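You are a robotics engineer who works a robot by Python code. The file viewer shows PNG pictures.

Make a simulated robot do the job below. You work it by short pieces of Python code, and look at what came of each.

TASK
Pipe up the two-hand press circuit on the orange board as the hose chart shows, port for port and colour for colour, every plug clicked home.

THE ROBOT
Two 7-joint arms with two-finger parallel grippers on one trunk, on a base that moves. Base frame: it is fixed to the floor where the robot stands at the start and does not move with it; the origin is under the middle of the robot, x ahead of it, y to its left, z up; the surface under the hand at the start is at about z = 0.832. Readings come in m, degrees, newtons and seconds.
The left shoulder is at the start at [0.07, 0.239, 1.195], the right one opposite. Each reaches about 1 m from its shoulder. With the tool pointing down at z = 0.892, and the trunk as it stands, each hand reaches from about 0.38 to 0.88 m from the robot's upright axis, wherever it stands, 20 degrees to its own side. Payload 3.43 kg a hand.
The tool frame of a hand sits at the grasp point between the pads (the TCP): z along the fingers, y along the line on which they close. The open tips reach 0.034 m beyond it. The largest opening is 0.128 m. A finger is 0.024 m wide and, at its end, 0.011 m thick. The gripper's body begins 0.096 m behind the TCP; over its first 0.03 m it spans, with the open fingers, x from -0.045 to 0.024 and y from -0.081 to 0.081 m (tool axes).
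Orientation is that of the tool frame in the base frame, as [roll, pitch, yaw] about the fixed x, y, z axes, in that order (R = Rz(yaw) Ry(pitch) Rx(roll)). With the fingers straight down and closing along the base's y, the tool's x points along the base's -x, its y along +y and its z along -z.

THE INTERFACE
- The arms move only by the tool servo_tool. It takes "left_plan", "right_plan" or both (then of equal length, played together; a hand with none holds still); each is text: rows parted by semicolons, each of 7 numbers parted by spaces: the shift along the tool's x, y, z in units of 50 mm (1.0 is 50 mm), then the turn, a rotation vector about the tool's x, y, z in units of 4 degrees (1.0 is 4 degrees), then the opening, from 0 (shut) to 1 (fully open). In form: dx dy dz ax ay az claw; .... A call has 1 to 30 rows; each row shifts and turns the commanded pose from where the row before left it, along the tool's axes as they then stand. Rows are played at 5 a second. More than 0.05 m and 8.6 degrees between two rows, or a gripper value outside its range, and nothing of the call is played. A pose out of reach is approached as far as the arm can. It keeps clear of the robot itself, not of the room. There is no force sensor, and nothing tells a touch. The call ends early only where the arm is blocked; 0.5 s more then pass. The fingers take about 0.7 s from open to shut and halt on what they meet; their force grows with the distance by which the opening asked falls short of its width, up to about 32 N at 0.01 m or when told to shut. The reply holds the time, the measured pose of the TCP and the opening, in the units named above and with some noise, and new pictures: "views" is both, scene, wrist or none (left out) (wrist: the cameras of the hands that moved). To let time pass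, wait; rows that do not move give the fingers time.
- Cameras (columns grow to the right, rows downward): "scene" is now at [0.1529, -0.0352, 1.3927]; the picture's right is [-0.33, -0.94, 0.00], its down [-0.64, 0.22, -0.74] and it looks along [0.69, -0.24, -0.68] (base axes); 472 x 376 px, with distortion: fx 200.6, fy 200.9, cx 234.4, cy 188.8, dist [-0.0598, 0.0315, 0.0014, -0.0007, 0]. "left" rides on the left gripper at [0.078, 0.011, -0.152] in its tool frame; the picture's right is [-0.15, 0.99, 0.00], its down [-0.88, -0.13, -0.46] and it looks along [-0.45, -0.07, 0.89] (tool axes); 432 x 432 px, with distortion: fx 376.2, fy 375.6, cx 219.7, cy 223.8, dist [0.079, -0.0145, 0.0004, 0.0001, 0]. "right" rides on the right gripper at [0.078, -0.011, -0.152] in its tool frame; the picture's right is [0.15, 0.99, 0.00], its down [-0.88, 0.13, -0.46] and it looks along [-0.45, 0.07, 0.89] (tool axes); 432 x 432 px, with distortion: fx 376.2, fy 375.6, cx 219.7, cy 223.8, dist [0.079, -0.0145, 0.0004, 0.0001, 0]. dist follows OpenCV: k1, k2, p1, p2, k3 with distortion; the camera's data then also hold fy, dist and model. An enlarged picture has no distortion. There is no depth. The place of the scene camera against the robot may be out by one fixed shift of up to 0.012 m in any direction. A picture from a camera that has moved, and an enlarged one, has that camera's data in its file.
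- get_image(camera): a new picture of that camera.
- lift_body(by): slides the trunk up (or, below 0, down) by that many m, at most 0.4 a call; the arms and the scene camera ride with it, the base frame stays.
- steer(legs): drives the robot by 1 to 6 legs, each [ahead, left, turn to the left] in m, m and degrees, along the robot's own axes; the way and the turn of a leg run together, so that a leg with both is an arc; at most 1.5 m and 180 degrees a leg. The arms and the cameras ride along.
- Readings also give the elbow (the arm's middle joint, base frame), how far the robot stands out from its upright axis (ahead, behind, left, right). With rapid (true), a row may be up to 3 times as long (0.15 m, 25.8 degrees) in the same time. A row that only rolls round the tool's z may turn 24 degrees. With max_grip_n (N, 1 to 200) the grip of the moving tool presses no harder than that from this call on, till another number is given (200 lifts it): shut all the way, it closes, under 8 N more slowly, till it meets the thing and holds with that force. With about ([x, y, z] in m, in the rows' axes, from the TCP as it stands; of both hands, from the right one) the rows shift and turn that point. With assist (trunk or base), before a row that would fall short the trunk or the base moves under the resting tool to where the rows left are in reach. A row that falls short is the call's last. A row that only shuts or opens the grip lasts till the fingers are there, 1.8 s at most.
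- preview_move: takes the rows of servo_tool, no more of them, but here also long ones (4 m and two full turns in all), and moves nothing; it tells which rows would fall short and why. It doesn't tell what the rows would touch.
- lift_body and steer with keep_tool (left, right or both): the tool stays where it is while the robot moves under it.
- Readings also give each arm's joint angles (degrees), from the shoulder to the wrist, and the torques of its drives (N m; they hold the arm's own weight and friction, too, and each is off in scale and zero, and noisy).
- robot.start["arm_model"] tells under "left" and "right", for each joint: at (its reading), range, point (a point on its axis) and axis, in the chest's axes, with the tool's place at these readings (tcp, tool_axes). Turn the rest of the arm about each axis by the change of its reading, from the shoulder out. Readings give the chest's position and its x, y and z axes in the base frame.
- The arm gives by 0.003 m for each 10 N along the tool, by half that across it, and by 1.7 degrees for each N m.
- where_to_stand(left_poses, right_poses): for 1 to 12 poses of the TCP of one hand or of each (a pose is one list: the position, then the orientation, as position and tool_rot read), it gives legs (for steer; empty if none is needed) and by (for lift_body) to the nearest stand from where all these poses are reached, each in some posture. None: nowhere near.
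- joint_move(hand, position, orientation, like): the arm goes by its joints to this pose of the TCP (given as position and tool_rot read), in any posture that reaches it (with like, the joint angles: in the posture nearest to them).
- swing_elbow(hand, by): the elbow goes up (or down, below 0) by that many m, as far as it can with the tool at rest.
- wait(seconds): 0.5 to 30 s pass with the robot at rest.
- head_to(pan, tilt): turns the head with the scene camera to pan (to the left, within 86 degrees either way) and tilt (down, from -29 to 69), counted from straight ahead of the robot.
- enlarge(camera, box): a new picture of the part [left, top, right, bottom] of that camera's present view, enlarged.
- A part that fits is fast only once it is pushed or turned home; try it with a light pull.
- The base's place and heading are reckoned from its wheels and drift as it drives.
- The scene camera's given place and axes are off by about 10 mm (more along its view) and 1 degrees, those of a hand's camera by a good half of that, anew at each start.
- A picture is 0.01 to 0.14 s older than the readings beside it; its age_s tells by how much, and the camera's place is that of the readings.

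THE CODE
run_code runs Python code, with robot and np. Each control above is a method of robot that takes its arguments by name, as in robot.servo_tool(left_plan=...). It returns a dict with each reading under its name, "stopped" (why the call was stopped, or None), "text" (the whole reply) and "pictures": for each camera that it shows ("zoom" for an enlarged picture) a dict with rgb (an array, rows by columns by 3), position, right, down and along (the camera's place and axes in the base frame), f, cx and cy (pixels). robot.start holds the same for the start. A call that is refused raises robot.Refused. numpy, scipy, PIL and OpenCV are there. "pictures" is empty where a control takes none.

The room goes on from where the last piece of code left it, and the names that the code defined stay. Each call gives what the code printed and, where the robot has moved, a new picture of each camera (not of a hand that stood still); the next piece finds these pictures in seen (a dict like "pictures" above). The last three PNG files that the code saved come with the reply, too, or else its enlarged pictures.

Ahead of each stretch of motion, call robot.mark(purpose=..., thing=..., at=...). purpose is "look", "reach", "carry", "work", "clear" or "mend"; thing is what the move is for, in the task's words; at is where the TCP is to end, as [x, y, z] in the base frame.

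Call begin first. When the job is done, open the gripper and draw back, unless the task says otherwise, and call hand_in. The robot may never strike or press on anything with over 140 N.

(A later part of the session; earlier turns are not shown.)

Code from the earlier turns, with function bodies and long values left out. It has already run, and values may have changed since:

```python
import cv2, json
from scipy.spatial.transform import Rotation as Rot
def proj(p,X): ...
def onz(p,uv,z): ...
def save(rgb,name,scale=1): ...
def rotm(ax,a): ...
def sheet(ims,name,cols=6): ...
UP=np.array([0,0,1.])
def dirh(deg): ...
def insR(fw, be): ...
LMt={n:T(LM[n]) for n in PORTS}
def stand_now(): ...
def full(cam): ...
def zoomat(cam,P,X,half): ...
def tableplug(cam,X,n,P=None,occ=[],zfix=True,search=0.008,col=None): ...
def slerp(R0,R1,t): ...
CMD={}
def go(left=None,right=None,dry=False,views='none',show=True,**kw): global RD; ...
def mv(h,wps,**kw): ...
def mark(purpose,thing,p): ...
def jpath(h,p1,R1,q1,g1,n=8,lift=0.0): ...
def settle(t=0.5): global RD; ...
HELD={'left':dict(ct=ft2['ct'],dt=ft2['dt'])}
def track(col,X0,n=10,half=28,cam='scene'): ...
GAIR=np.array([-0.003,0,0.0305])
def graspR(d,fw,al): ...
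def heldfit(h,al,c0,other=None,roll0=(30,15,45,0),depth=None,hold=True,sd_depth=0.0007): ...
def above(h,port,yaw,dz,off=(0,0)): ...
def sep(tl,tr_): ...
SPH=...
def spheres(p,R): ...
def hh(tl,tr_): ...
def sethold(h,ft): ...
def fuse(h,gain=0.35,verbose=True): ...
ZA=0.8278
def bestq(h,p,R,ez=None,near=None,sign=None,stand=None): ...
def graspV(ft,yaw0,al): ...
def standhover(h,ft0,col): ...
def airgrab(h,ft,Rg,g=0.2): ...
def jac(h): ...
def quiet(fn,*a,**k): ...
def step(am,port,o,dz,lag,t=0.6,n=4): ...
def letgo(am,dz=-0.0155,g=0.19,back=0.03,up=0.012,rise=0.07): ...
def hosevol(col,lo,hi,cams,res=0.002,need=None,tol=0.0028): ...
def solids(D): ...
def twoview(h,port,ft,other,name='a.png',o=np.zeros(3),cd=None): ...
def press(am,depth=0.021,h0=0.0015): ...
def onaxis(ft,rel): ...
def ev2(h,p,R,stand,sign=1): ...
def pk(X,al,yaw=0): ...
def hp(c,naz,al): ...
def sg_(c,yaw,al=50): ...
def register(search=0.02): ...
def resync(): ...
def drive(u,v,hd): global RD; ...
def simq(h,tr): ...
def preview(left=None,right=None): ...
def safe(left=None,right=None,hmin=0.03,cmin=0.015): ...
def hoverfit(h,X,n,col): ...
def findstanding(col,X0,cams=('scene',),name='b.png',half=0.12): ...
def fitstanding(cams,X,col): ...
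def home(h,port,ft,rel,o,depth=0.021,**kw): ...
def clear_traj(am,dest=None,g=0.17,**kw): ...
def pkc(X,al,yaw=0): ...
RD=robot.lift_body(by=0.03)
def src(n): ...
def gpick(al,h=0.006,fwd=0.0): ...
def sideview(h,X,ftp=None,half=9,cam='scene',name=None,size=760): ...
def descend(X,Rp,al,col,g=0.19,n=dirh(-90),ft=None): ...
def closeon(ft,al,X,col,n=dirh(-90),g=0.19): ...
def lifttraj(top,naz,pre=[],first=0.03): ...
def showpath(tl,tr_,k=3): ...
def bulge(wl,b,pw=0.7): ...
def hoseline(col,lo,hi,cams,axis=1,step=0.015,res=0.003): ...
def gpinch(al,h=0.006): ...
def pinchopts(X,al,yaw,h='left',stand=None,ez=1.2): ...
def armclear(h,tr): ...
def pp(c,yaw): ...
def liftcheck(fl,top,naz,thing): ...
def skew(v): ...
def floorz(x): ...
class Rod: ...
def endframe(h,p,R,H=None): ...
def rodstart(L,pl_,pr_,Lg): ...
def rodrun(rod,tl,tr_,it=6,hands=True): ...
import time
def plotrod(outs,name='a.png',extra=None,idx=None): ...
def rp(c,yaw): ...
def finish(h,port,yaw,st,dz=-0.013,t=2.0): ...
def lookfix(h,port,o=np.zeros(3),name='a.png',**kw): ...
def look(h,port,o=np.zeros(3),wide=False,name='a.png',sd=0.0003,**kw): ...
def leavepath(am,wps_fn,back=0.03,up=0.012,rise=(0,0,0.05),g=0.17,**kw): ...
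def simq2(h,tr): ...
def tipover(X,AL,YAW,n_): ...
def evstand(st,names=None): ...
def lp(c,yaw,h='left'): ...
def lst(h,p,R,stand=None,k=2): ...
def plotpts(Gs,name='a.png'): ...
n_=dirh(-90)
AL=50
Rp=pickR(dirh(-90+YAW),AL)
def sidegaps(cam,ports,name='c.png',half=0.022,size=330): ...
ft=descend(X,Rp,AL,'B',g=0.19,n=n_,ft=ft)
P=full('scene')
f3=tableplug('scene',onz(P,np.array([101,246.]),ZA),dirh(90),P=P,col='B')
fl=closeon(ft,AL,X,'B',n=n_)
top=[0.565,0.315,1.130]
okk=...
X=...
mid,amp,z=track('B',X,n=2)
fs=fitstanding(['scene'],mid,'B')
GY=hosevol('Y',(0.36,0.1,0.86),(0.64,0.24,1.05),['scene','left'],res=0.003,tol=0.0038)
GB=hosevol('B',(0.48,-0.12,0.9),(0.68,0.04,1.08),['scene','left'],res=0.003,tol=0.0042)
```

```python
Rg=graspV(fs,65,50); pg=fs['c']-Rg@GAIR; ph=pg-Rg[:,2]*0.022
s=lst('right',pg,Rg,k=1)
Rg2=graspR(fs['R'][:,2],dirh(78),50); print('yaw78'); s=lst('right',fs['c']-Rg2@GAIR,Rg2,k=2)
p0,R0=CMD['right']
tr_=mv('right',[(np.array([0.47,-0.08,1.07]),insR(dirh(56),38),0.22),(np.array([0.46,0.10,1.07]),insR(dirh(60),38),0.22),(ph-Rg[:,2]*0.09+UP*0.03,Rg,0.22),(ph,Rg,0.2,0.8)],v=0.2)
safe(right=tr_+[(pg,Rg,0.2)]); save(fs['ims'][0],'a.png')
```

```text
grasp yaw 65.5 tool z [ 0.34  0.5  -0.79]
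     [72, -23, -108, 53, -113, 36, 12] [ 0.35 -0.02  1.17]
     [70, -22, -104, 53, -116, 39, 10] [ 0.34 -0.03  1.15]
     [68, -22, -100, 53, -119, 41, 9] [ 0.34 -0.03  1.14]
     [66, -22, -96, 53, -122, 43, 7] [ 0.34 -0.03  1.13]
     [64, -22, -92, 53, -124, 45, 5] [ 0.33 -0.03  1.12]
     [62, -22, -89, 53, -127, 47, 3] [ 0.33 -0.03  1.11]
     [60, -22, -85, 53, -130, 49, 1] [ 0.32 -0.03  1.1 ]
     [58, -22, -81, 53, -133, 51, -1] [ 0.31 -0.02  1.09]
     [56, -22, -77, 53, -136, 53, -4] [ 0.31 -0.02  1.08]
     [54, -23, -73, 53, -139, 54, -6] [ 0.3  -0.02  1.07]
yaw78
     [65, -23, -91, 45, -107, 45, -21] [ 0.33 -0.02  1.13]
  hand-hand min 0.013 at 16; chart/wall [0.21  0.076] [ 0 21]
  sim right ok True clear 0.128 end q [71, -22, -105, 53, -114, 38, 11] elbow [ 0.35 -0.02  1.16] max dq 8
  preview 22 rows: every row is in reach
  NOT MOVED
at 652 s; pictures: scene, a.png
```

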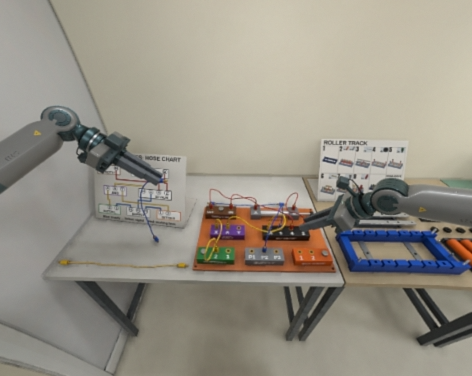

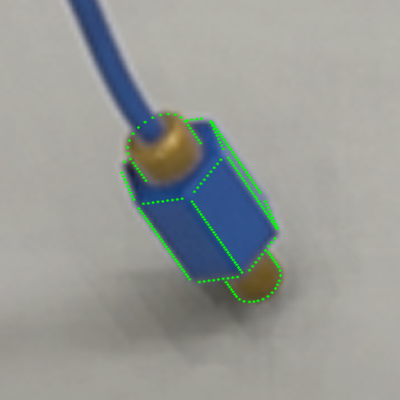

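```python
print('at hover/grasp'); hh(None,[(ph,Rg,0)]); hh(None,[(pg,Rg,0)])
tr_=mv('right',[(np.array([0.47,-0.08,1.07]),insR(dirh(56),38),0.22),(np.array([0.44,0.10,1.06]),insR(dirh(58),38),0.22),(np.array([0.45,0.27,1.0]),Rg,0.22),(np.array([0.495,0.345,0.905]),Rg,0.22),(ph,Rg,0.2,0.8)],v=0.2)
print(safe(right=tr_+[(pg,Rg,0.2)])); 
def hosegap(h,tr,G):
    d=[(np.linalg.norm(spheres(p,R)[:,None]-G[None],axis=2)-SPH[:,3][:,None]).min() for p,R,g in tr]; print('  hose gap',np.round(d,2))
hosegap('right',tr_,GY); save(fs['ims'][0],'a.png')
```

```text
at hover/grasp
  hand-hand min 0.031 at 0; chart/wall [0.21  0.088] [0 0]
  hand-hand min 0.039 at 0; chart/wall [0.21  0.076] [0 0]
  hand-hand min 0.031 at 22; chart/wall [0.21  0.076] [ 0 23]
  sim right ok True clear 0.128 end q [71, -22, -106, 53, -114, 38, 11] elbow [ 0.35 -0.02  1.16] max dq 8
  preview 24 rows: every row is in reach
True
  hose gap [0.23 0.22 0.2  0.19 0.17 0.15 0.13 0.1  0.08 0.05 0.03 0.03 0.05 0.07 0.07 0.06 0.06 0.06 0.07 0.07 0.07 0.07 0.07]
at 652 s; pictures: scene, a.png
```

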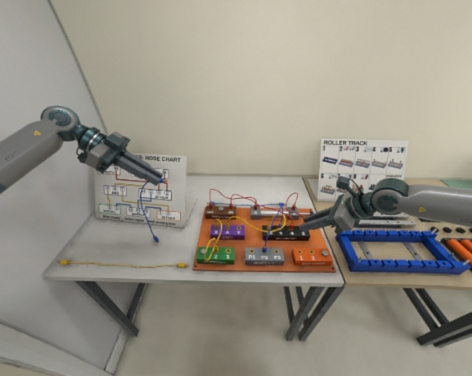

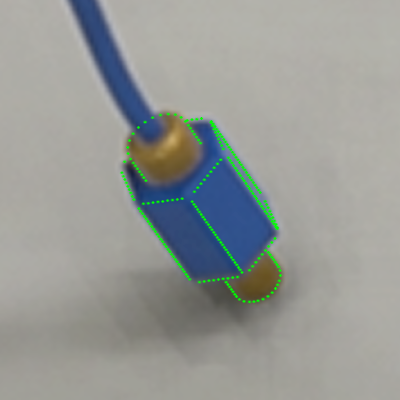

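```python
mark('reach','other plug of the second blue hose',pg); go(right=tr_); settle(); fuse('right',0.5)
ft=standhover('right',fs,'B'); save(ft['im'],'a.png')
```

```text
right at [0.5545 0.3751 0.8875] err mm [-0.7 -0.7 -0.9] deg [0.05 0.12 0.03] op 0.0266 q [76, -20, -109, 61, -116, 38, 20] elb [ 0.36 -0.05  1.19]
  fuse right cam [-0.8 -0.6 -0.8] read [ 1.  -1.  -0.1] deg [0.04 0.12 0.06]
  plug [0.5719 0.4003 0.8455] d [ 0.0845 -0.108  -0.9906] in tool c [-2.1 -0.6 52. ] alpha 49.5 side -0.6 roll 55.7 score 0.66
at 658 s; pictures: scene, right, a.png
```

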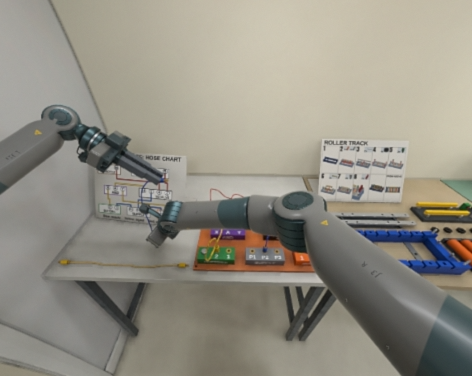

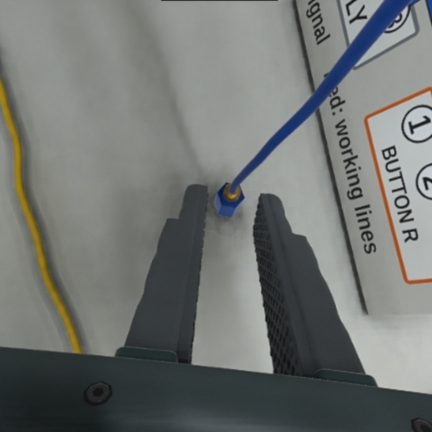

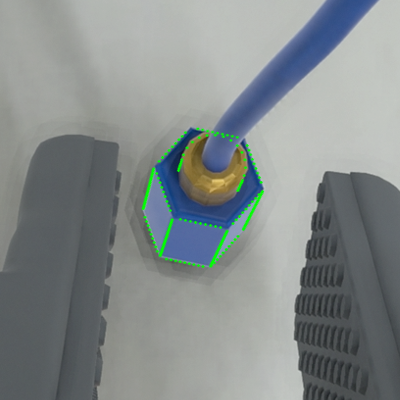

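```python
Rg=graspV(ft,62,50); pg=ft['c']-Rg@GAIR
if preview(None,mv('right',[(pg,Rg,0.2)])):
    fr=airgrab('right',ft,Rg); save(fr['ims'][0],'a.png')
    fl=heldfit('left',HELD['left']['al'],HELD['left']['ct'],depth='keep',roll0=(30,15,45,0),sd_depth=0.0003); sethold('left',fl); save(fl['ims'][0],'b.png')
```

```text
grasp yaw 61.1 tool z [ 0.37  0.48 -0.79]
  preview 4 rows: every row is in reach
right c [-2.7 -0.1 28.5] alpha 50.7 side 0.3 roll 59.8 score 0.65 nose [-17.9   0.1  47. ] op 0.0129
right c [-2.7 -0.1 28.5] alpha 50.7 side 0.2 roll 0.1 score 0.66 nose [-17.9   0.   47. ] op 0.0129
left c [ 3.8 -0.1 34.1] alpha 50.5 side 0.2 roll 30.4 score 0.59 nose [-11.4  -0.1  52.6] op 0.0146
at 661 s; pictures: scene, right, a.png, b.png
```

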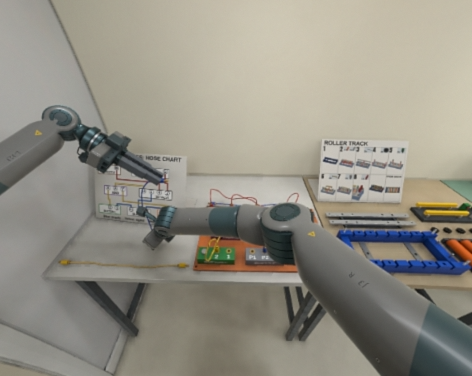

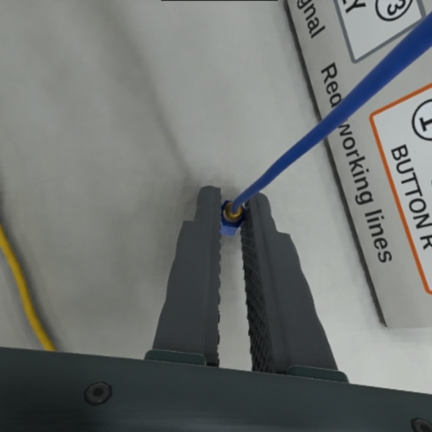

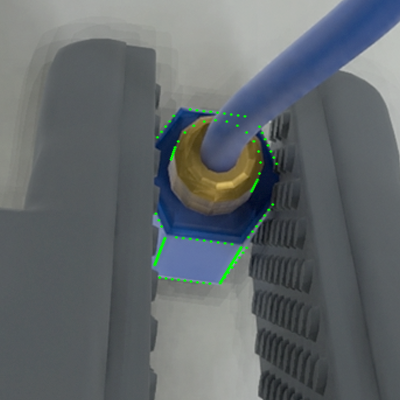

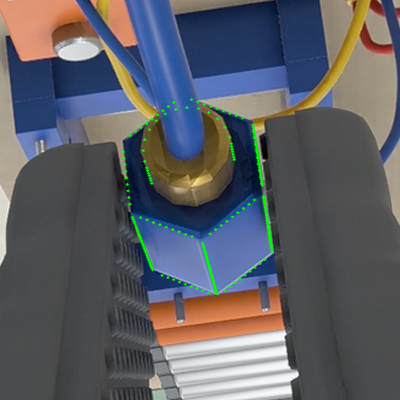

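```python
YL,YR=-18,22
pl1,Rl1,_=lp([0.545,0.25,1.09],-40); ql=bestq('left',pl1,Rl1,ez=1.2); print(ql.round())
wl=jpath('left',pl1,Rl1,ql,0.0,n=10)
tl=mv('left',bulge(wl,[0.025,0.075,0.03],pw=0.8)+[lp([0.49,0.11,1.04],-26)+(1.1,),lp([0.467,0.025,0.985],YL)+(1.6,)],w=42); T_=len(tl)*0.2-0.6; print(T_)
p0,R0=CMD['right']; pr,Rr=above('right','R1',YR,0.02)
tr_=mv('right',[(p0+[-0.03,-0.018,0.025],R0,0,0.7),rp([0.465,0.31,0.95],58)+(0.9,),rp([0.435,0.19,1.04],52)+(1.0,),rp([0.44,0.05,1.05],40)+(T_-5.3,),rp([0.47,-0.11,1.01],27)+(1.3,),(pr+[-0.005,0,0.025],Rr,0,0.9),(pr,Rr,0,0.5)])
sep(tl,tr_); showpath(tl,tr_,3); safe(tl,tr_); hosegap('right',tr_,GY); hosegap('left',tl,GY)
res=[]
for Lg in (0.10,0.12):
    rod=rodstart(0.30,CMD['left'],CMD['right'],Lg); r2,out=rodrun(rod,tl,tr_); fr_=finish('right','R1',YR,tr_[-1]); fl_=finish('left','P3',YL,tl[-1])
    r3,o3=rodrun(r2,[tl[-1]],fr_); r4,o4=rodrun(r3,fl_+[fl_[-1]]*20,[fr_[-1]]); print(Lg,round(rod.tw),round(r2.tw),round(r4.tw),'lowest on the way',np.round([o_[:,2].min() for o_ in out[::4]],2)); res+=[o3[-1],o4[-1]]
plotrod(res)
```

```text
[  62.   66.  -54.  132. -113.   70.   31.]
6.200000000000001
  sep [0.29 0.29 0.28 0.28 0.27 0.26 0.25 0.24 0.23 0.22 0.21 0.2  0.2  0.2  0.2  0.2  0.21 0.22 0.22 0.22 0.21 0.21 0.2  0.2  0.2  0.21 0.21 0.21 0.21 0.21 0.2
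 0.2  0.19 0.19]
0 l c [0.57 0.32 1.13] hose dir [0. 1. 0.] z [ 0.  -0.8 -0.6] | r c [0.57 0.4  0.85] hose dir [-0.1  0.1  1. ] z [ 0.4  0.5 -0.8]
3 l c [0.58 0.35 1.14] hose dir [0.2 1.  0.1] z [ 0.  -0.7 -0.7] | r c [0.55 0.39 0.87] hose dir [-0.1  0.1  1. ] z [ 0.4  0.5 -0.8]
6 l c [0.58 0.37 1.14] hose dir [0.3 0.9 0.4] z [ 0.1 -0.6 -0.8] | r c [0.51 0.35 0.91] hose dir [-0.1  0.1  1. ] z [ 0.4  0.5 -0.8]
9 l c [0.58 0.36 1.13] hose dir [0.4 0.7 0.6] z [ 0.2 -0.5 -0.8] | r c [0.46 0.3  0.96] hose dir [-0.  0.  1.] z [ 0.3  0.5 -0.8]
12 l c [0.57 0.33 1.12] hose dir [0.4 0.5 0.8] z [ 0.3 -0.5 -0.8] | r c [0.44 0.23 1.01] hose dir [ 0. -0.  1.] z [ 0.4  0.5 -0.8]
15 l c [0.56 0.29 1.11] hose dir [0.2 0.2 1. ] z [ 0.4 -0.4 -0.8] | r c [0.44 0.14 1.04] hose dir [-0. -0.  1.] z [ 0.4  0.5 -0.8]
18 l c [0.54 0.24 1.09] hose dir [0. 0. 1.] z [ 0.5 -0.4 -0.8] | r c [0.44 0.05 1.05] hose dir [-0. -0.  1.] z [ 0.5  0.4 -0.8]
21 l c [0.51 0.17 1.06] hose dir [-0. -0.  1.] z [ 0.5 -0.3 -0.8] | r c [ 0.45 -0.02  1.03] hose dir [-0. -0.  1.] z [ 0.5  0.4 -0.8]
24 l c [0.49 0.11 1.04] hose dir [-0. -0.  1.] z [ 0.6 -0.3 -0.8] | r c [ 0.47 -0.09  1.01] hose dir [-0. -0.  1.] z [ 0.6  0.3 -0.8]
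27 l c [0.48 0.07 1.02] hose dir [ 0. -0.  1.] z [ 0.6 -0.2 -0.8] | r c [ 0.49 -0.13  0.97] hose dir [0. 0. 1.] z [ 0.6  0.3 -0.8]
30 l c [0.47 0.04 1.  ] hose dir [-0. -0.  1.] z [ 0.6 -0.2 -0.8] | r c [ 0.51 -0.14  0.93] hose dir [ 0. -0.  1.] z [ 0.6  0.2 -0.8]
33 l c [0.47 0.02 0.98] hose dir [-0. -0.  1.] z [ 0.6 -0.2 -0.8] | r c [ 0.51 -0.14  0.91] hose dir [-0. -0.  1.] z [ 0.6  0.2 -0.8]
  hand-hand min 0.042 at 0; chart/wall [0.207 0.078] [14  0]
  sim left ok True clear 0.019 end q [52, 19, -70, 134, -157, 112, 73] elbow [0.38 0.37 1.05] max dq 7
  sim right ok True clear 0.130 end q [72, 48, -98, 122, -146, 54, 60] elbow [ 0.21 -0.5   1.19] max dq 7
  preview 34 rows: every row is in reach
  hose gap [0.07 0.07 0.07 0.07 0.07 0.07 0.07 0.06 0.06 0.07 0.07 0.06 0.05 0.05 0.06 0.07 0.08 0.1  0.12 0.13 0.15 0.16 0.17 0.19 0.2  0.21 0.22 0.22 0.23 0.23 0.24
 0.24 0.24 0.24]
  hose gap [0.23 0.24 0.25 0.26 0.27 0.27 0.27 0.27 0.27 0.26 0.25 0.24 0.23 0.22 0.2  0.19 0.18 0.16 0.14 0.12 0.1  0.08 0.07 0.07 0.07 0.07 0.07 0.08 0.08 0.08 0.09
 0.09 0.1  0.1 ]
0.1 1 418 -186 lowest on the way [0.87 0.89 0.96 1.03 1.06 1.06 1.03 0.97 0.93]
0.12 1 452 -187 lowest on the way [0.87 0.89 0.96 1.03 1.06 1.06 1.03 0.97 0.93]
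at 661 s; pictures: scene, a.png
```

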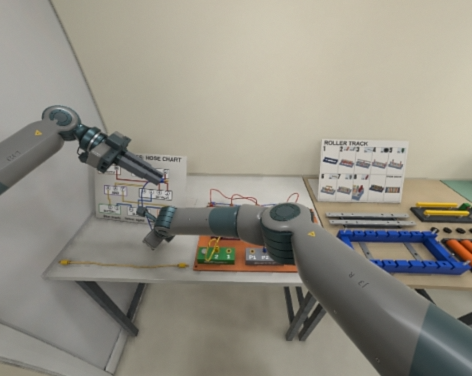

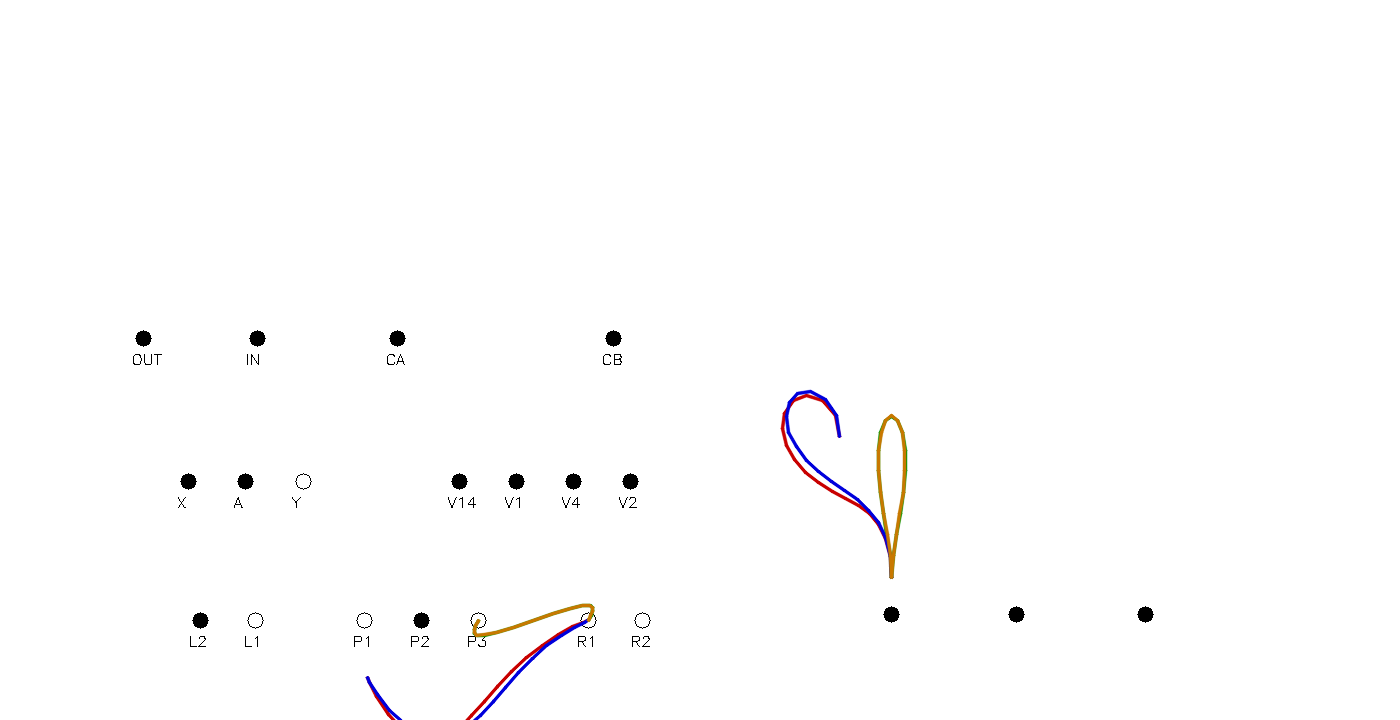

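```python
tl=mv('left',bulge(wl,[0.035,0.045,0.025],pw=0.9)+[lp([0.495,0.11,1.04],-28)+(1.1,),lp([0.472,0.025,0.98],-22)+(1.6,)],w=42)
sep(tl,tr_)
if safe(tl,tr_,cmin=0.02):
    mark('carry','blue hose to right button port 1 and supply P3',pr); go(left=tl,right=tr_); settle(); fuse('right',0.5); fuse('left',0.5)
    ft,rel,o=look('right','R1')
```

```text
sep [0.29 0.29 0.28 0.28 0.27 0.26 0.24 0.23 0.22 0.22 0.21 0.2  0.19 0.19 0.19 0.2  0.21 0.22 0.22 0.22 0.21 0.21 0.2  0.2  0.2  0.21 0.21 0.21 0.21 0.2  0.2
 0.19 0.19 0.19]
  hand-hand min 0.042 at 0; chart/wall [0.195 0.078] [9 0]
  sim left ok True clear 0.030 end q [52, 22, -70, 134, -156, 108, 70] elbow [0.38 0.39 1.05] max dq 6
  sim right ok True clear 0.130 end q [72, 48, -98, 122, -146, 54, 60] elbow [ 0.21 -0.5   1.19] max dq 7
  preview 34 rows: every row is in reach
  left at [0.4484 0.0329 1.0033] err mm [-0.7 -1.2 -0.6] deg [ 0.46 -0.11  0.09] op 0.0146 q [65, 24, -85, 134, -150, 102, 84] elb [0.42 0.4  1.13]
  right at [ 0.4951 -0.1502  0.9343] err mm [-1.5  0.6  0.7] deg [-0.06  0.15 -0.2 ] op 0.0129 q [74, 48, -100, 123, -147, 55, 63] elb [ 0.21 -0.5   1.2 ]
  fuse right cam [-1.5  0.6  0.7] read [-0.2  0.1 -0. ] deg [-0.04  0.14 -0.19]
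  fuse left cam [-0.7 -1.  -0.6] read [-1.2 -1.6 -1.2] deg [ 0.47 -0.1   0.09]
   free/fixed score 0.58 0.54, free alpha 49.9
   right c [-2.8 -0.2 28.5] alpha 49.9 side -0.7 roll 0.5 score 0.58 op 0.0129
   rings [('P3', 1.0, 0.96), ('R1', 0.32, 0.89)] res [-0.4  0.1  1.2 -0.1] sd [0.18 0.21 0.64]
   board [-0.9  0.5 -0.8] NOSE rel port mm [-1.27  0.37 21.37] axis tilt [-1.2  0.6]
at 670 s; pictures: scene, right, left, a.png
```

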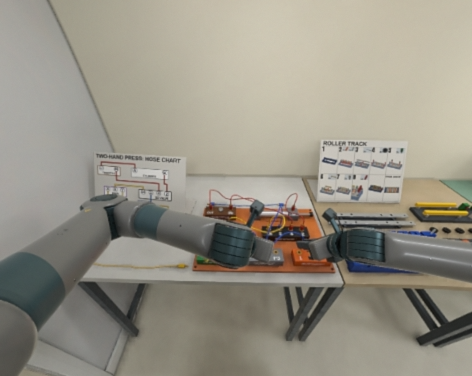

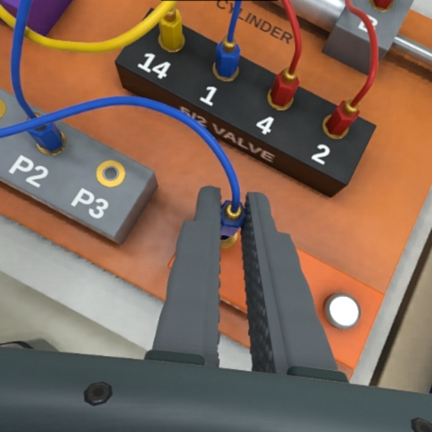

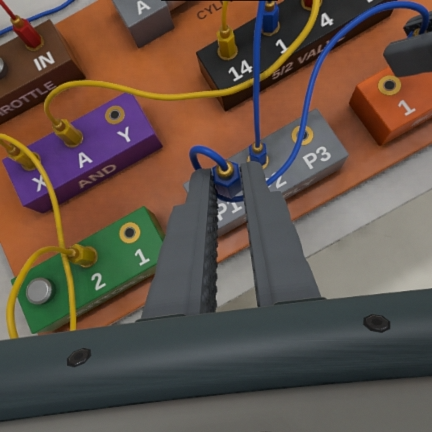

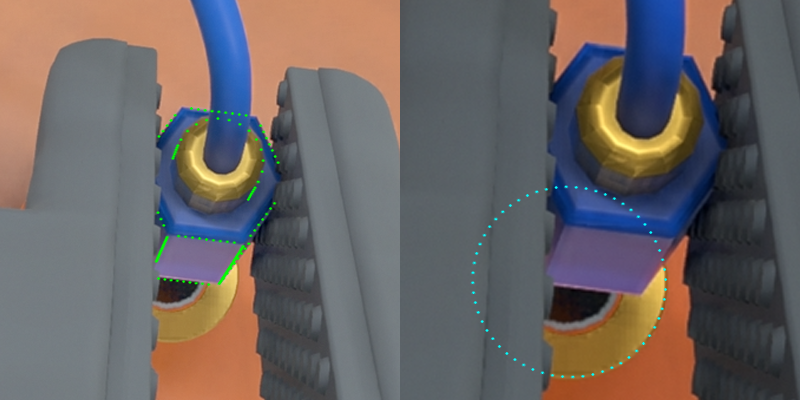

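```python
p,R=CMD['left']; c=p+R@HELD['left']['ct']; print(c)
zl=zoomat('left',full('left'),c+[0,0,-0.01],75); zs=zoomat('scene',full('scene'),c+[0,-0.04,-0.02],30); PR=full('right'); print(proj(PR,c))
save(zl['rgb'],'b.png',1.8); save(zs['rgb'],'c.png',2)
GB=hosevol('B',(0.42,-0.17,0.88),(0.56,0.09,1.06),['left','right'],res=0.002,tol=0.003); GB2=hosevol('B',(0.42,-0.17,0.88),(0.56,0.09,1.06),['left','scene'],res=0.002,tol=0.003)
plotpts([(GB2,(0,200,220)),(GB,(0,0,220))],'a.png')
```

```text
[0.4716 0.0245 0.9795]
[-265.3947   20.8409]
at 670 s; pictures: b.png, c.png, a.png
```

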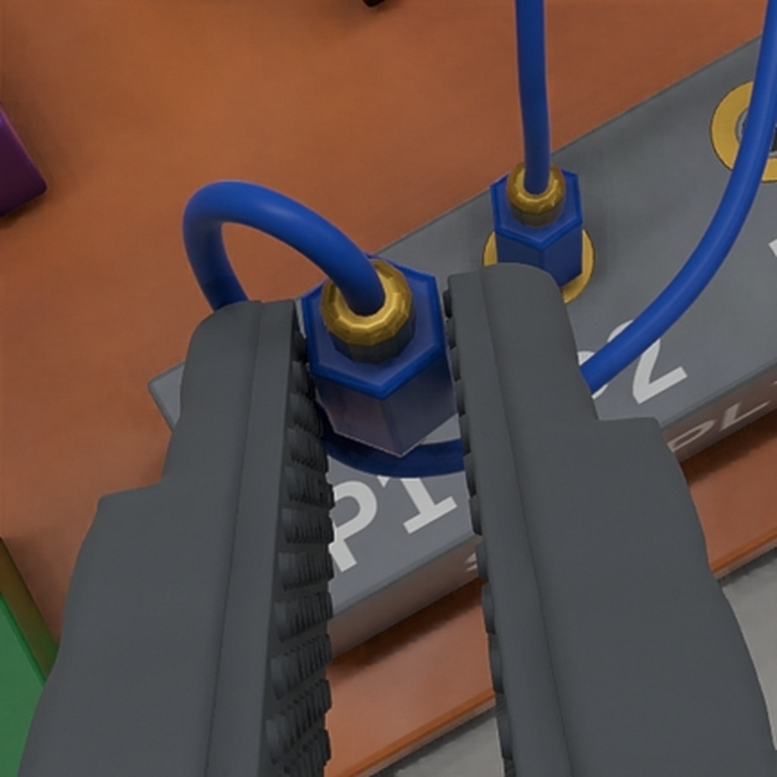

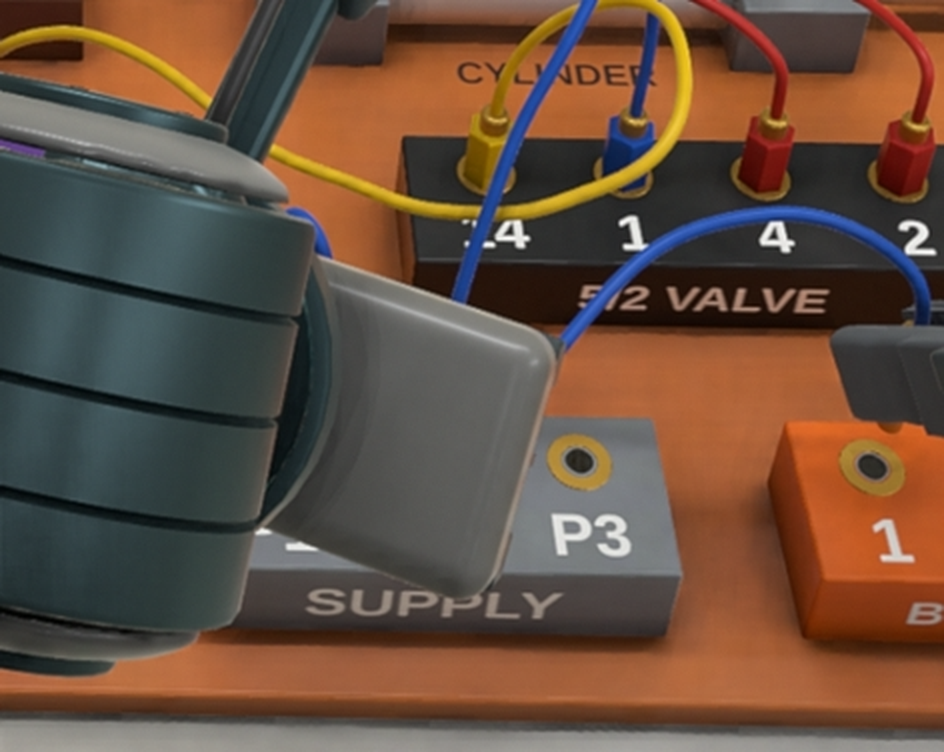

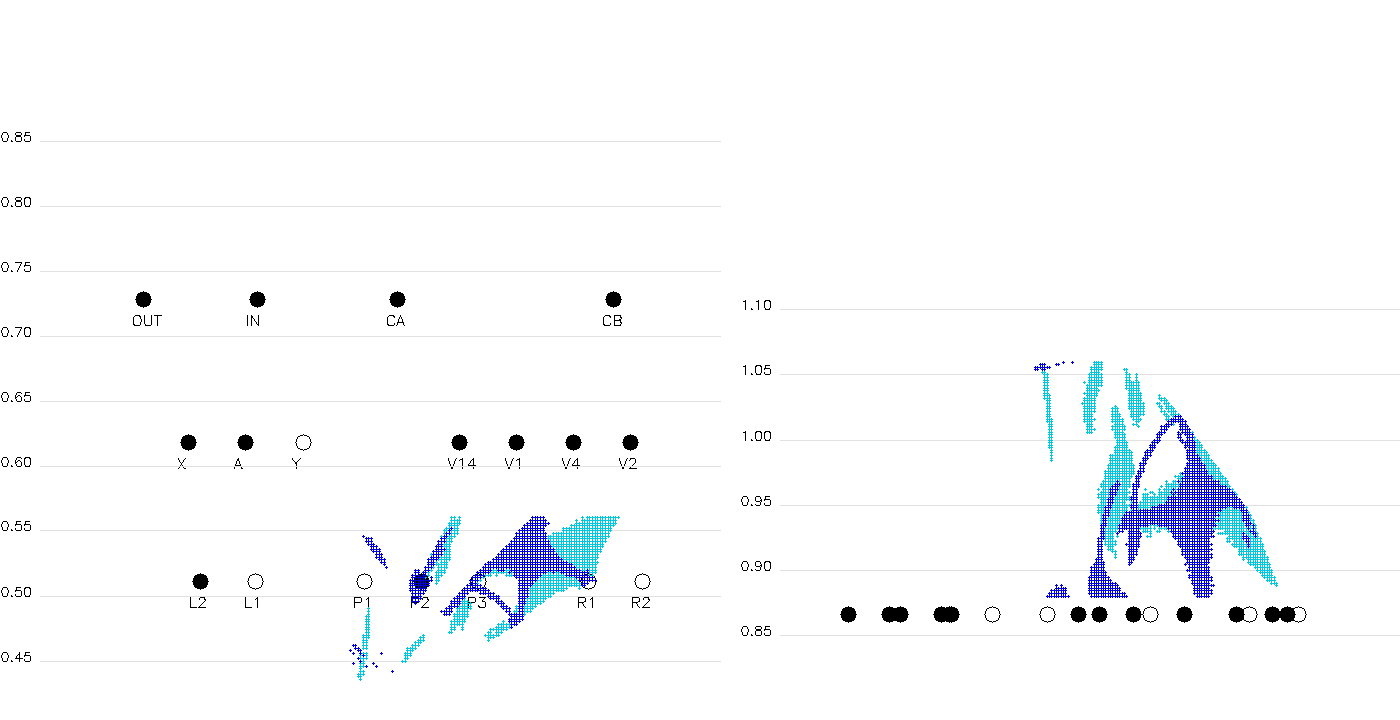

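```python
def handsph(h,p,R,op=0.014):
    L=[[x,s*(op/2+0.0055),zz,0.0095] for s in (-1,1) for x in (-0.005,0.005) for zz in np.arange(0.027,-0.1,-0.009)]
    H=HELD[h]; L+=[list(H['ct']+H['dt']*t)+[r] for t,r in ((-0.004,0.0095),(0.005,0.0095),(0.013,0.006),(0.017,0.006),(0.021,0.006))]
    L=np.array(L); return np.r_[np.c_[p+L[:,:3]@R.T,L[:,3]],np.c_[spheres(p,R),SPH[:,3]][4:]]
def relax2(s,xa,Ra,xb,Rb,it=12,lam=1.5e3,sph=None):
    N=s.N; l=s.l; Lap=2*np.eye(N)-np.eye(N,k=1)-np.eye(N,k=-1); Lap[0,0]=Lap[-1,-1]=3; Kb=np.kron(Lap,np.eye(3))/l; tri_=np.tril(np.ones((N,N))); ke=3e6; kc=3e5
    for _ in range(it):
        Rs=np.r_[[Ra],s.R,[Rb]]; Th=Rot.from_matrix(Rs[1:]@Rs[:-1].transpose(0,2,1)).as_rotvec(); tm=Rs[1:,:,2]+Rs[:-1,:,2]; tm/=np.linalg.norm(tm,axis=1)[:,None]
        tw=(Th*tm).sum(1); M=(Th+(s.gam-1)*tw[:,None]*tm)/l; M[0]*=2; M[-1]*=2; s.tw=np.degrees(tw.sum())
        x=s.pos(xa)[1:]; f=np.zeros((N,3)); f[:,2]-=s.w*l; K=np.tile(np.eye(3)*lam*l/0.02,(N,1,1))
        pen=np.clip(floorz(x)-x[:,2],0,0.004); f[:,2]+=2e4*pen; K[:,2,2]+=2e4*(pen>0)
        if sph is not None:
            d=x[:,None]-sph[None,:,:3]; r=np.linalg.norm(d,axis=2); pn=sph[:,3]-r; j=pn.argmax(1); ii=np.arange(N); pj=np.clip(pn[ii,j],0,0.004); pj[:2]=0; pj[-3:]=0; nn=d[ii,j]/r[ii,j][:,None]
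            f+=kc*pj[:,None]*nn; K+=kc*(pj>0)[:,None,None]*nn[:,:,None]*nn[:,None,:]
        f[-1]+=ke*(xb-x[-1]); K[-1]+=ke*np.eye(3); t=s.R[:,:,2]; F=np.cumsum(f[::-1],0)[::-1]
        tau=(M[1:]-M[:-1]+l*np.cross(t,F)).ravel(); B=np.array([-l*skew(v) for v in t]); J=(tri_[:,None,:,None]*B.transpose(1,0,2)[None]).reshape(N,3,3*N)
        H=Kb+J.reshape(3*N,3*N).T@(K@J).reshape(3*N,3*N)+np.kron(np.diag(l*np.clip((F*t).sum(1),0,None)),np.eye(3)); d=np.linalg.solve(H,tau)
        d=d.reshape(N,3)*min(1,0.003/max(np.linalg.norm(J@d,axis=1).max(),1e-9),0.2/abs(d).max()); s.R=Rot.from_rotvec(d).as_matrix()@s.R
    return s.pos(xa)
def rodrun2(rod,tl,tr_,sub=5,it=4,prev=None):
    import copy; rod=copy.deepcopy(rod); out=[]; pa,pb=prev or (tl[0],tr_[0])
    for i in range(max(len(tl),len(tr_))):
        a=tl[min(i,len(tl)-1)]; b=tr_[min(i,len(tr_)-1)]
        for k in range(1,sub+1):
            A=(pa[0]+(a[0]-pa[0])*k/sub,slerp(pa[1],a[1],k/sub)); B=(pb[0]+(b[0]-pb[0])*k/sub,slerp(pb[1],b[1],k/sub)); xa,Ra=endframe('left',*A); xb,Rb=endframe('right',*B)
            x=relax2(rod,xa,Ra,xb,Rb@rod.off,it=it,sph=np.r_[handsph('left',*A),handsph('right',*B)])
        out.append(x); pa,pb=a,b
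    return rod,out
def rodstart2(L,a,b,Lg=0.11,N=36):
    rod=Rod(L,Lg,N=N); xa,Ra=endframe('left',*a[:2]); xb,Rb=endframe('right',*b[:2]); Rf=rod.init(xa,Ra,xb); e=Rb.T@Rf; rod.off=rotm([0,0,1],np.arctan2(e[1,0],e[0,0])); rod.relax(xa,Ra,xb,Rb@rod.off,it=60); return rod
t0_=time.time(); rod=rodstart2(0.299,tl[0],tr_[0]); rodN,out=rodrun2(rod,tl+[tl[-1]]*3,tr_); print(time.time()-t0_,round(rodN.tw))
PL=full('left'); im=PL['rgb'].copy(); im=cv2.resize(im,None,fx=2,fy=2)
cv2.polylines(im,[(proj(PL,out[-1])*2).astype(np.int32)],False,(0,255,0),2); save(im,'b.png'); plotrod([out[i] for i in (10,16,22,28,-1)]); print(out[-1][::3].round(3))
```

```text
1.7771143913269043 427
[[ 0.472  0.025  0.997]
 [ 0.465  0.023  1.021]
 [ 0.448  0.016  1.036]
 [ 0.429  0.     1.037]
 [ 0.418 -0.018  1.025]
 [ 0.421 -0.037  1.009]
 [ 0.433 -0.053  0.995]
 [ 0.451 -0.069  0.986]
 [ 0.469 -0.084  0.98 ]
 [ 0.486 -0.102  0.975]
 [ 0.5   -0.121  0.967]
 [ 0.508 -0.137  0.95 ]
 [ 0.511 -0.145  0.927]]
at 670 s; pictures: b.png, a.png
```

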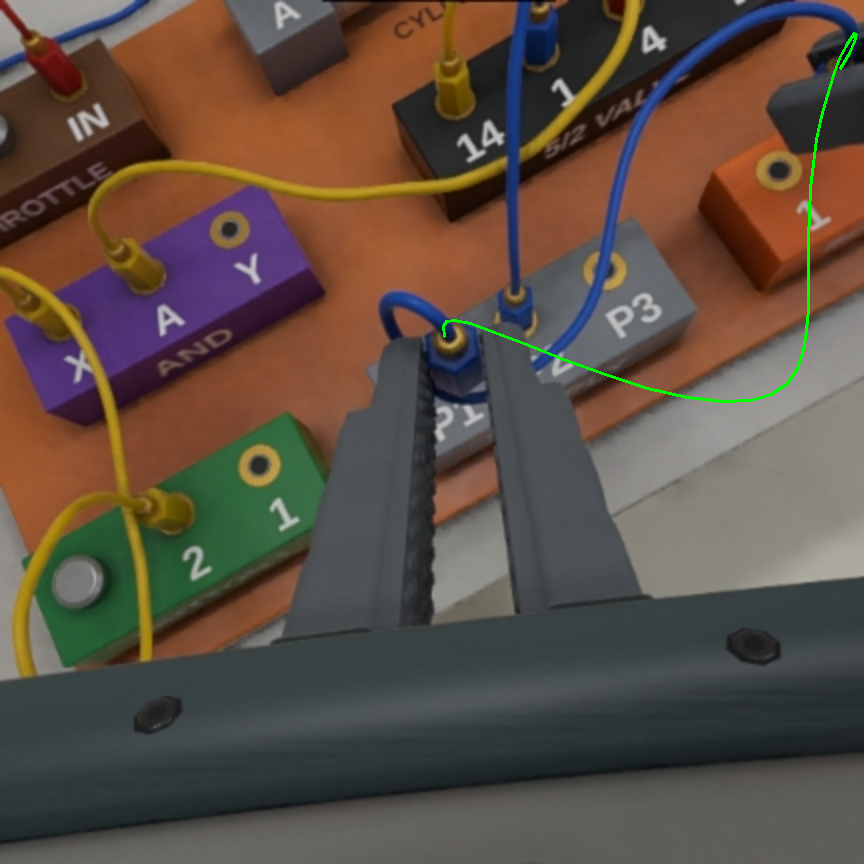

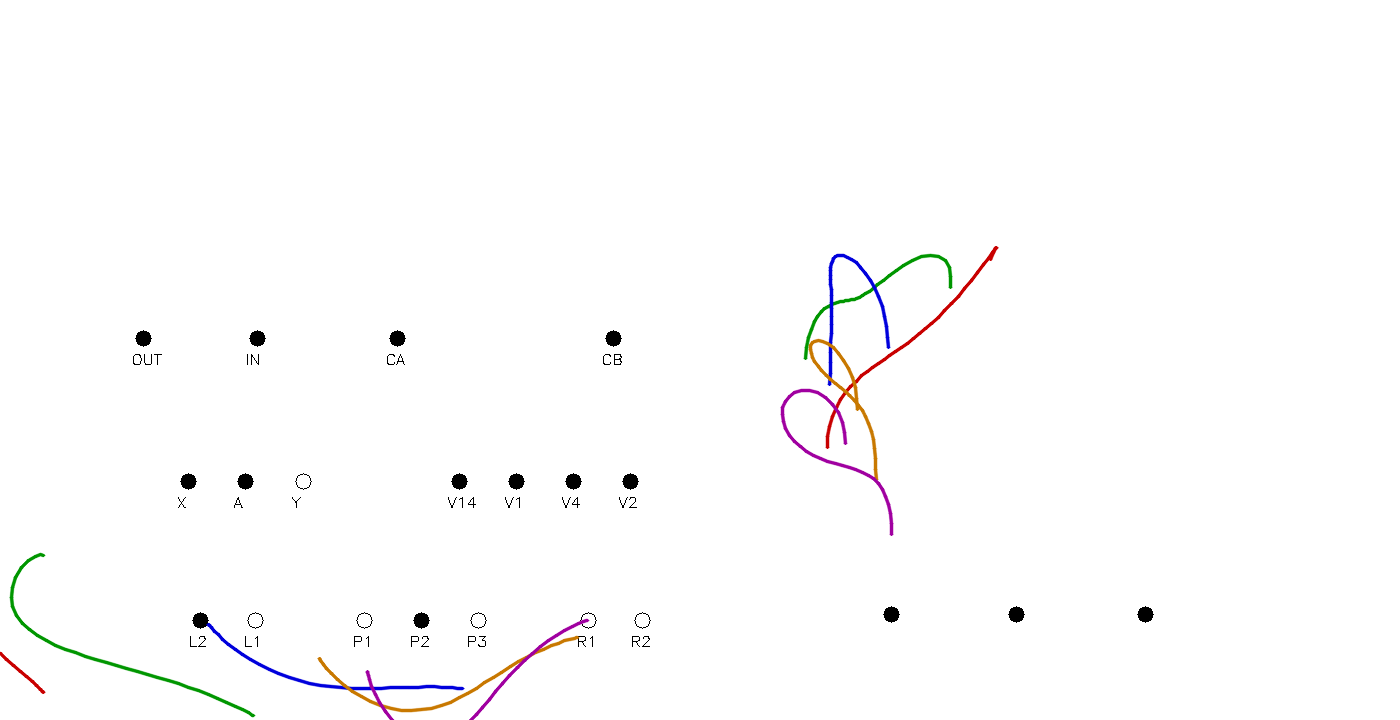

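```python
a=CMD['left']; b=CMD['right']; xa,Ra=endframe('left',*a); xb,Rb=endframe('right',*b)
def loopinit(az,Lg=0.11):
    r=Rod(0.299,Lg,N=36); r.off=rod.off; e=dirh(az); ax=np.cross(UP,e); sN=(np.arange(36)+.5)*r.l
    th=np.radians(np.interp(sN,[0,0.045,0.10,0.15,0.19,0.25,0.299],[0,130,200,275,300,265,180])); Rf=Rot.from_rotvec(ax*np.pi).as_matrix()@Ra; E=Rf.T@Rb@r.off; phi=np.arctan2(E[1,0],E[0,0])
    r.R=np.array([Rot.from_rotvec(ax*t).as_matrix()@Ra@rotm([0,0,1],phi*s_/0.299) for t,s_ in zip(th,sN)]); return r,np.degrees(phi)
im=cv2.resize(PL['rgb'],None,fx=2,fy=2); rods={}
for az,c in ((75,(0,255,0)),(100,(255,0,0)),(125,(255,255,255))):
    r,phi=loopinit(az); r,out=rodrun2(r,[a]*12,[b]); rods[az]=r; print(az,round(phi),round(r.tw),out[-1][[3,6,9,12,15,18,21,24,30]].round(3).tolist())
    cv2.polylines(im,[(proj(PL,out[-1])*2).astype(np.int32)],False,c,2)
save(im,'b.png')
```

```text
75 121 -177 [[0.474, 0.02, 1.021], [0.479, 0.009, 1.042], [0.488, -0.01, 1.057], [0.496, -0.032, 1.064], [0.504, -0.056, 1.062], [0.51, -0.078, 1.053], [0.513, -0.098, 1.039], [0.515, -0.115, 1.021], [0.513, -0.137, 0.976]]
100 171 -177 [[0.474, 0.02, 1.021], [0.479, 0.009, 1.042], [0.488, -0.01, 1.057], [0.496, -0.032, 1.064], [0.504, -0.056, 1.062], [0.51, -0.078, 1.053], [0.513, -0.098, 1.039], [0.515, -0.115, 1.021], [0.513, -0.137, 0.976]]
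125 -139 172 [[0.471, 0.02, 1.021], [0.471, 0.007, 1.042], [0.472, -0.013, 1.057], [0.474, -0.037, 1.064], [0.478, -0.062, 1.062], [0.483, -0.084, 1.053], [0.489, -0.104, 1.039], [0.495, -0.12, 1.021], [0.506, -0.139, 0.976]]
at 670 s; pictures: b.png
```

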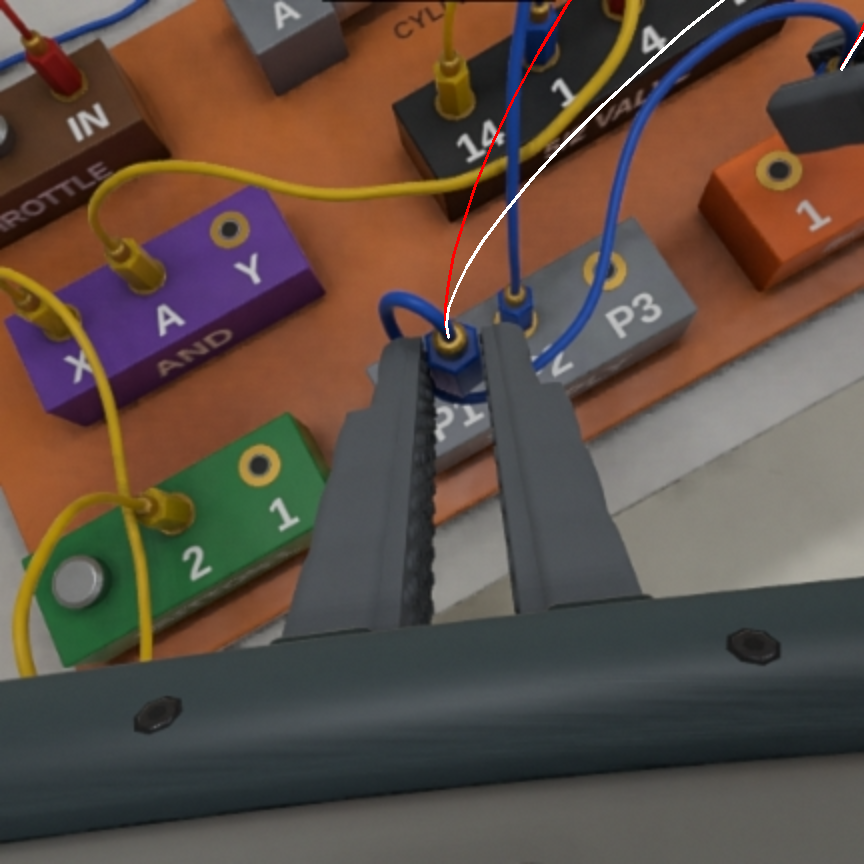

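```python
from scipy.interpolate import CubicSpline
p,R=CMD['left']; fw=dirh(-22); lf=dirh(68); cl=p+R@HELD['left']['ct']
pts=np.array([xa,xa+UP*0.012+lf*0.003+fw*0.002,xa+UP*0.02+lf*0.015+fw*0.008,xa+UP*0.005+lf*0.027+fw*0.008,cl+UP*-0.008+lf*0.026+fw*0.002,cl+UP*-0.018+lf*0.012-fw*0.006,cl+UP*-0.018-fw*0.007,cl+UP*-0.02-lf*0.025-fw*0.003,[0.485,-0.05,0.962],[0.505,-0.10,0.968],xb+UP*0.028+[0,0.014,0],xb])
s_=np.r_[0,np.cumsum(np.linalg.norm(np.diff(pts,axis=0),axis=1))]; cs=CubicSpline(s_,pts); dense=cs(np.linspace(0,s_[-1],600)); sl=np.r_[0,np.cumsum(np.linalg.norm(np.diff(dense,axis=0),axis=1))]; print(sl[-1])
def fromcurve(dense,sl,Lg,k=0):
    r=Rod(0.299,Lg,N=36); r.off=rod.off; x=np.array([np.interp(np.linspace(0,sl[-1],37),sl,dense[:,i]) for i in range(3)]).T; t=np.diff(x,axis=0); t/=np.linalg.norm(t,axis=1)[:,None]; Rs=[]; Rc=Ra
    for v in list(t)+[Rb[:,2]]:
        ax=np.cross(Rc[:,2],v); n=np.linalg.norm(ax); Rc=Rot.from_rotvec(ax/max(n,1e-9)*np.arctan2(n,Rc[:,2]@v)).as_matrix()@Rc; Rs.append(Rc)
    E=Rs[-1].T@Rb@r.off; phi=np.arctan2(E[1,0],E[0,0])+2*np.pi*k; r.R=np.array([Rc@rotm([0,0,1],phi*(i+.5)/36) for i,Rc in enumerate(Rs[:-1])]); return r,np.degrees(phi)
im=cv2.resize(PL['rgb'],None,fx=2,fy=2); rods={}
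for k,c in ((0,(0,255,0)),(1,(255,0,0)),(-1,(255,255,255))):
    r,phi=fromcurve(dense,sl,0.11,k); r,out=rodrun2(r,[a]*8,[b]); rods[k]=r; print(k,round(phi),round(r.tw),((out[-1][[3,6,9,12,15,18]]-cl)@np.c_[fw,lf,UP]*1000).round().tolist())
    cv2.polylines(im,[(proj(PL,out[-1])*2).astype(np.int32)],False,c,2)
save(im,'b.png')
```

```text
0.3190381184893999
0 129 -177 [[3.0, -3.0, 42.0], [13.0, -12.0, 63.0], [28.0, -26.0, 78.0], [44.0, -43.0, 84.0], [60.0, -62.0, 82.0], [74.0, -81.0, 74.0]]
1 489 172 [[2.0, -4.0, 42.0], [7.0, -16.0, 63.0], [15.0, -35.0, 77.0], [26.0, -56.0, 84.0], [38.0, -77.0, 82.0], [51.0, -97.0, 74.0]]
-1 -231 -76 [[-9.0, 10.0, 36.0], [-30.0, 18.0, 28.0], [-37.0, 5.0, 10.0], [-30.0, -15.0, -2.0], [-16.0, -35.0, -8.0], [1.0, -53.0, -10.0]]
at 670 s; pictures: b.png
```

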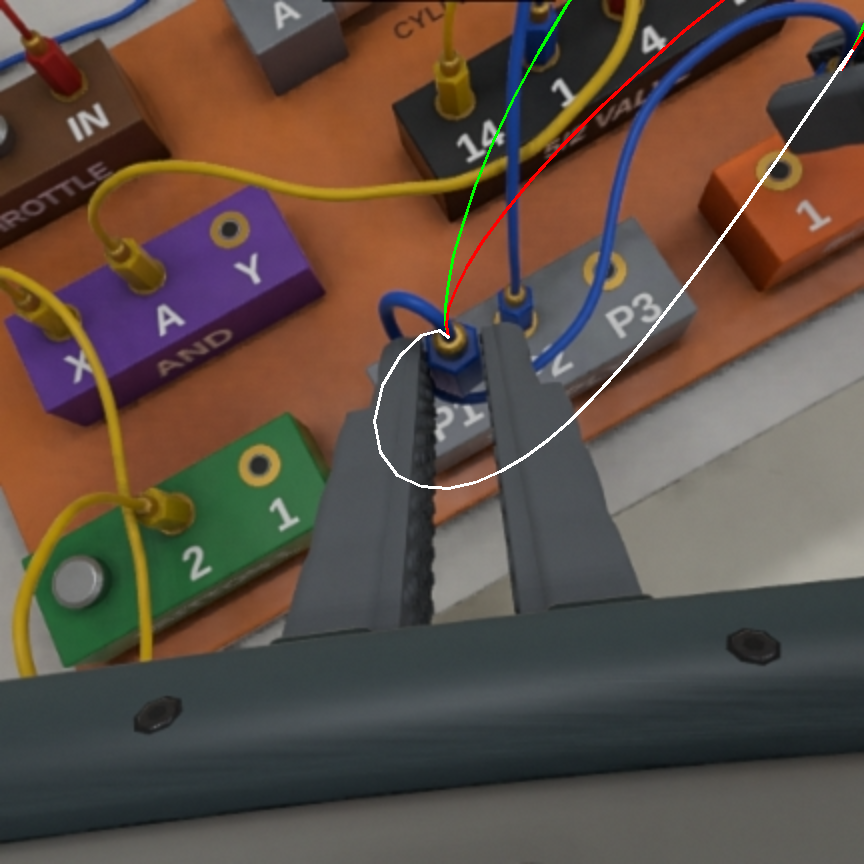

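```python
Rt=rotm([1,0,0],np.radians(-30))@CMD['left'][1]; print('nose dir',(Rt@HELD['left']['dt']).round(2))
pt=np.array([0.458,-0.04,1.02])-Rt@HELD['left']['ct']
tl=mv('left',[(pt,Rt,0,1.6)])
if safe(left=tl):
    mark('mend','blue hose slack hooked under its plug',pt); go(left=tl); settle(0.8); fuse('left',0.4)
    z=zoomat('scene',full('scene'),np.array([0.49,-0.08,0.97]),32); save(z['rgb'],'a.png',1.6)
```

```text
nose dir [ 0.   -0.5  -0.87]
  hand-hand min 0.054 at 10; chart/wall [0.35  0.462] [0 0]
  sim left ok False clear 0.118 end q [51, 27, -72, 137, -164, 82, 89] elbow [0.37 0.43 1.06] max dq 6
  preview 11 rows: every row is in reach
  left at [ 0.4386 -0.0185  1.0361] err mm [ 3.6  1.7 -0.1] deg [ 0.24  0.48 -0.14] op 0.0146 q [52, 28, -73, 138, -165, 82, 90] elb [0.37 0.43 1.06]
  fuse left cam [3.5 1.9 0. ] read [3.5 2.6 0.1] deg [ 0.22  0.49 -0.17]
at 675 s; pictures: scene, left, a.png
```

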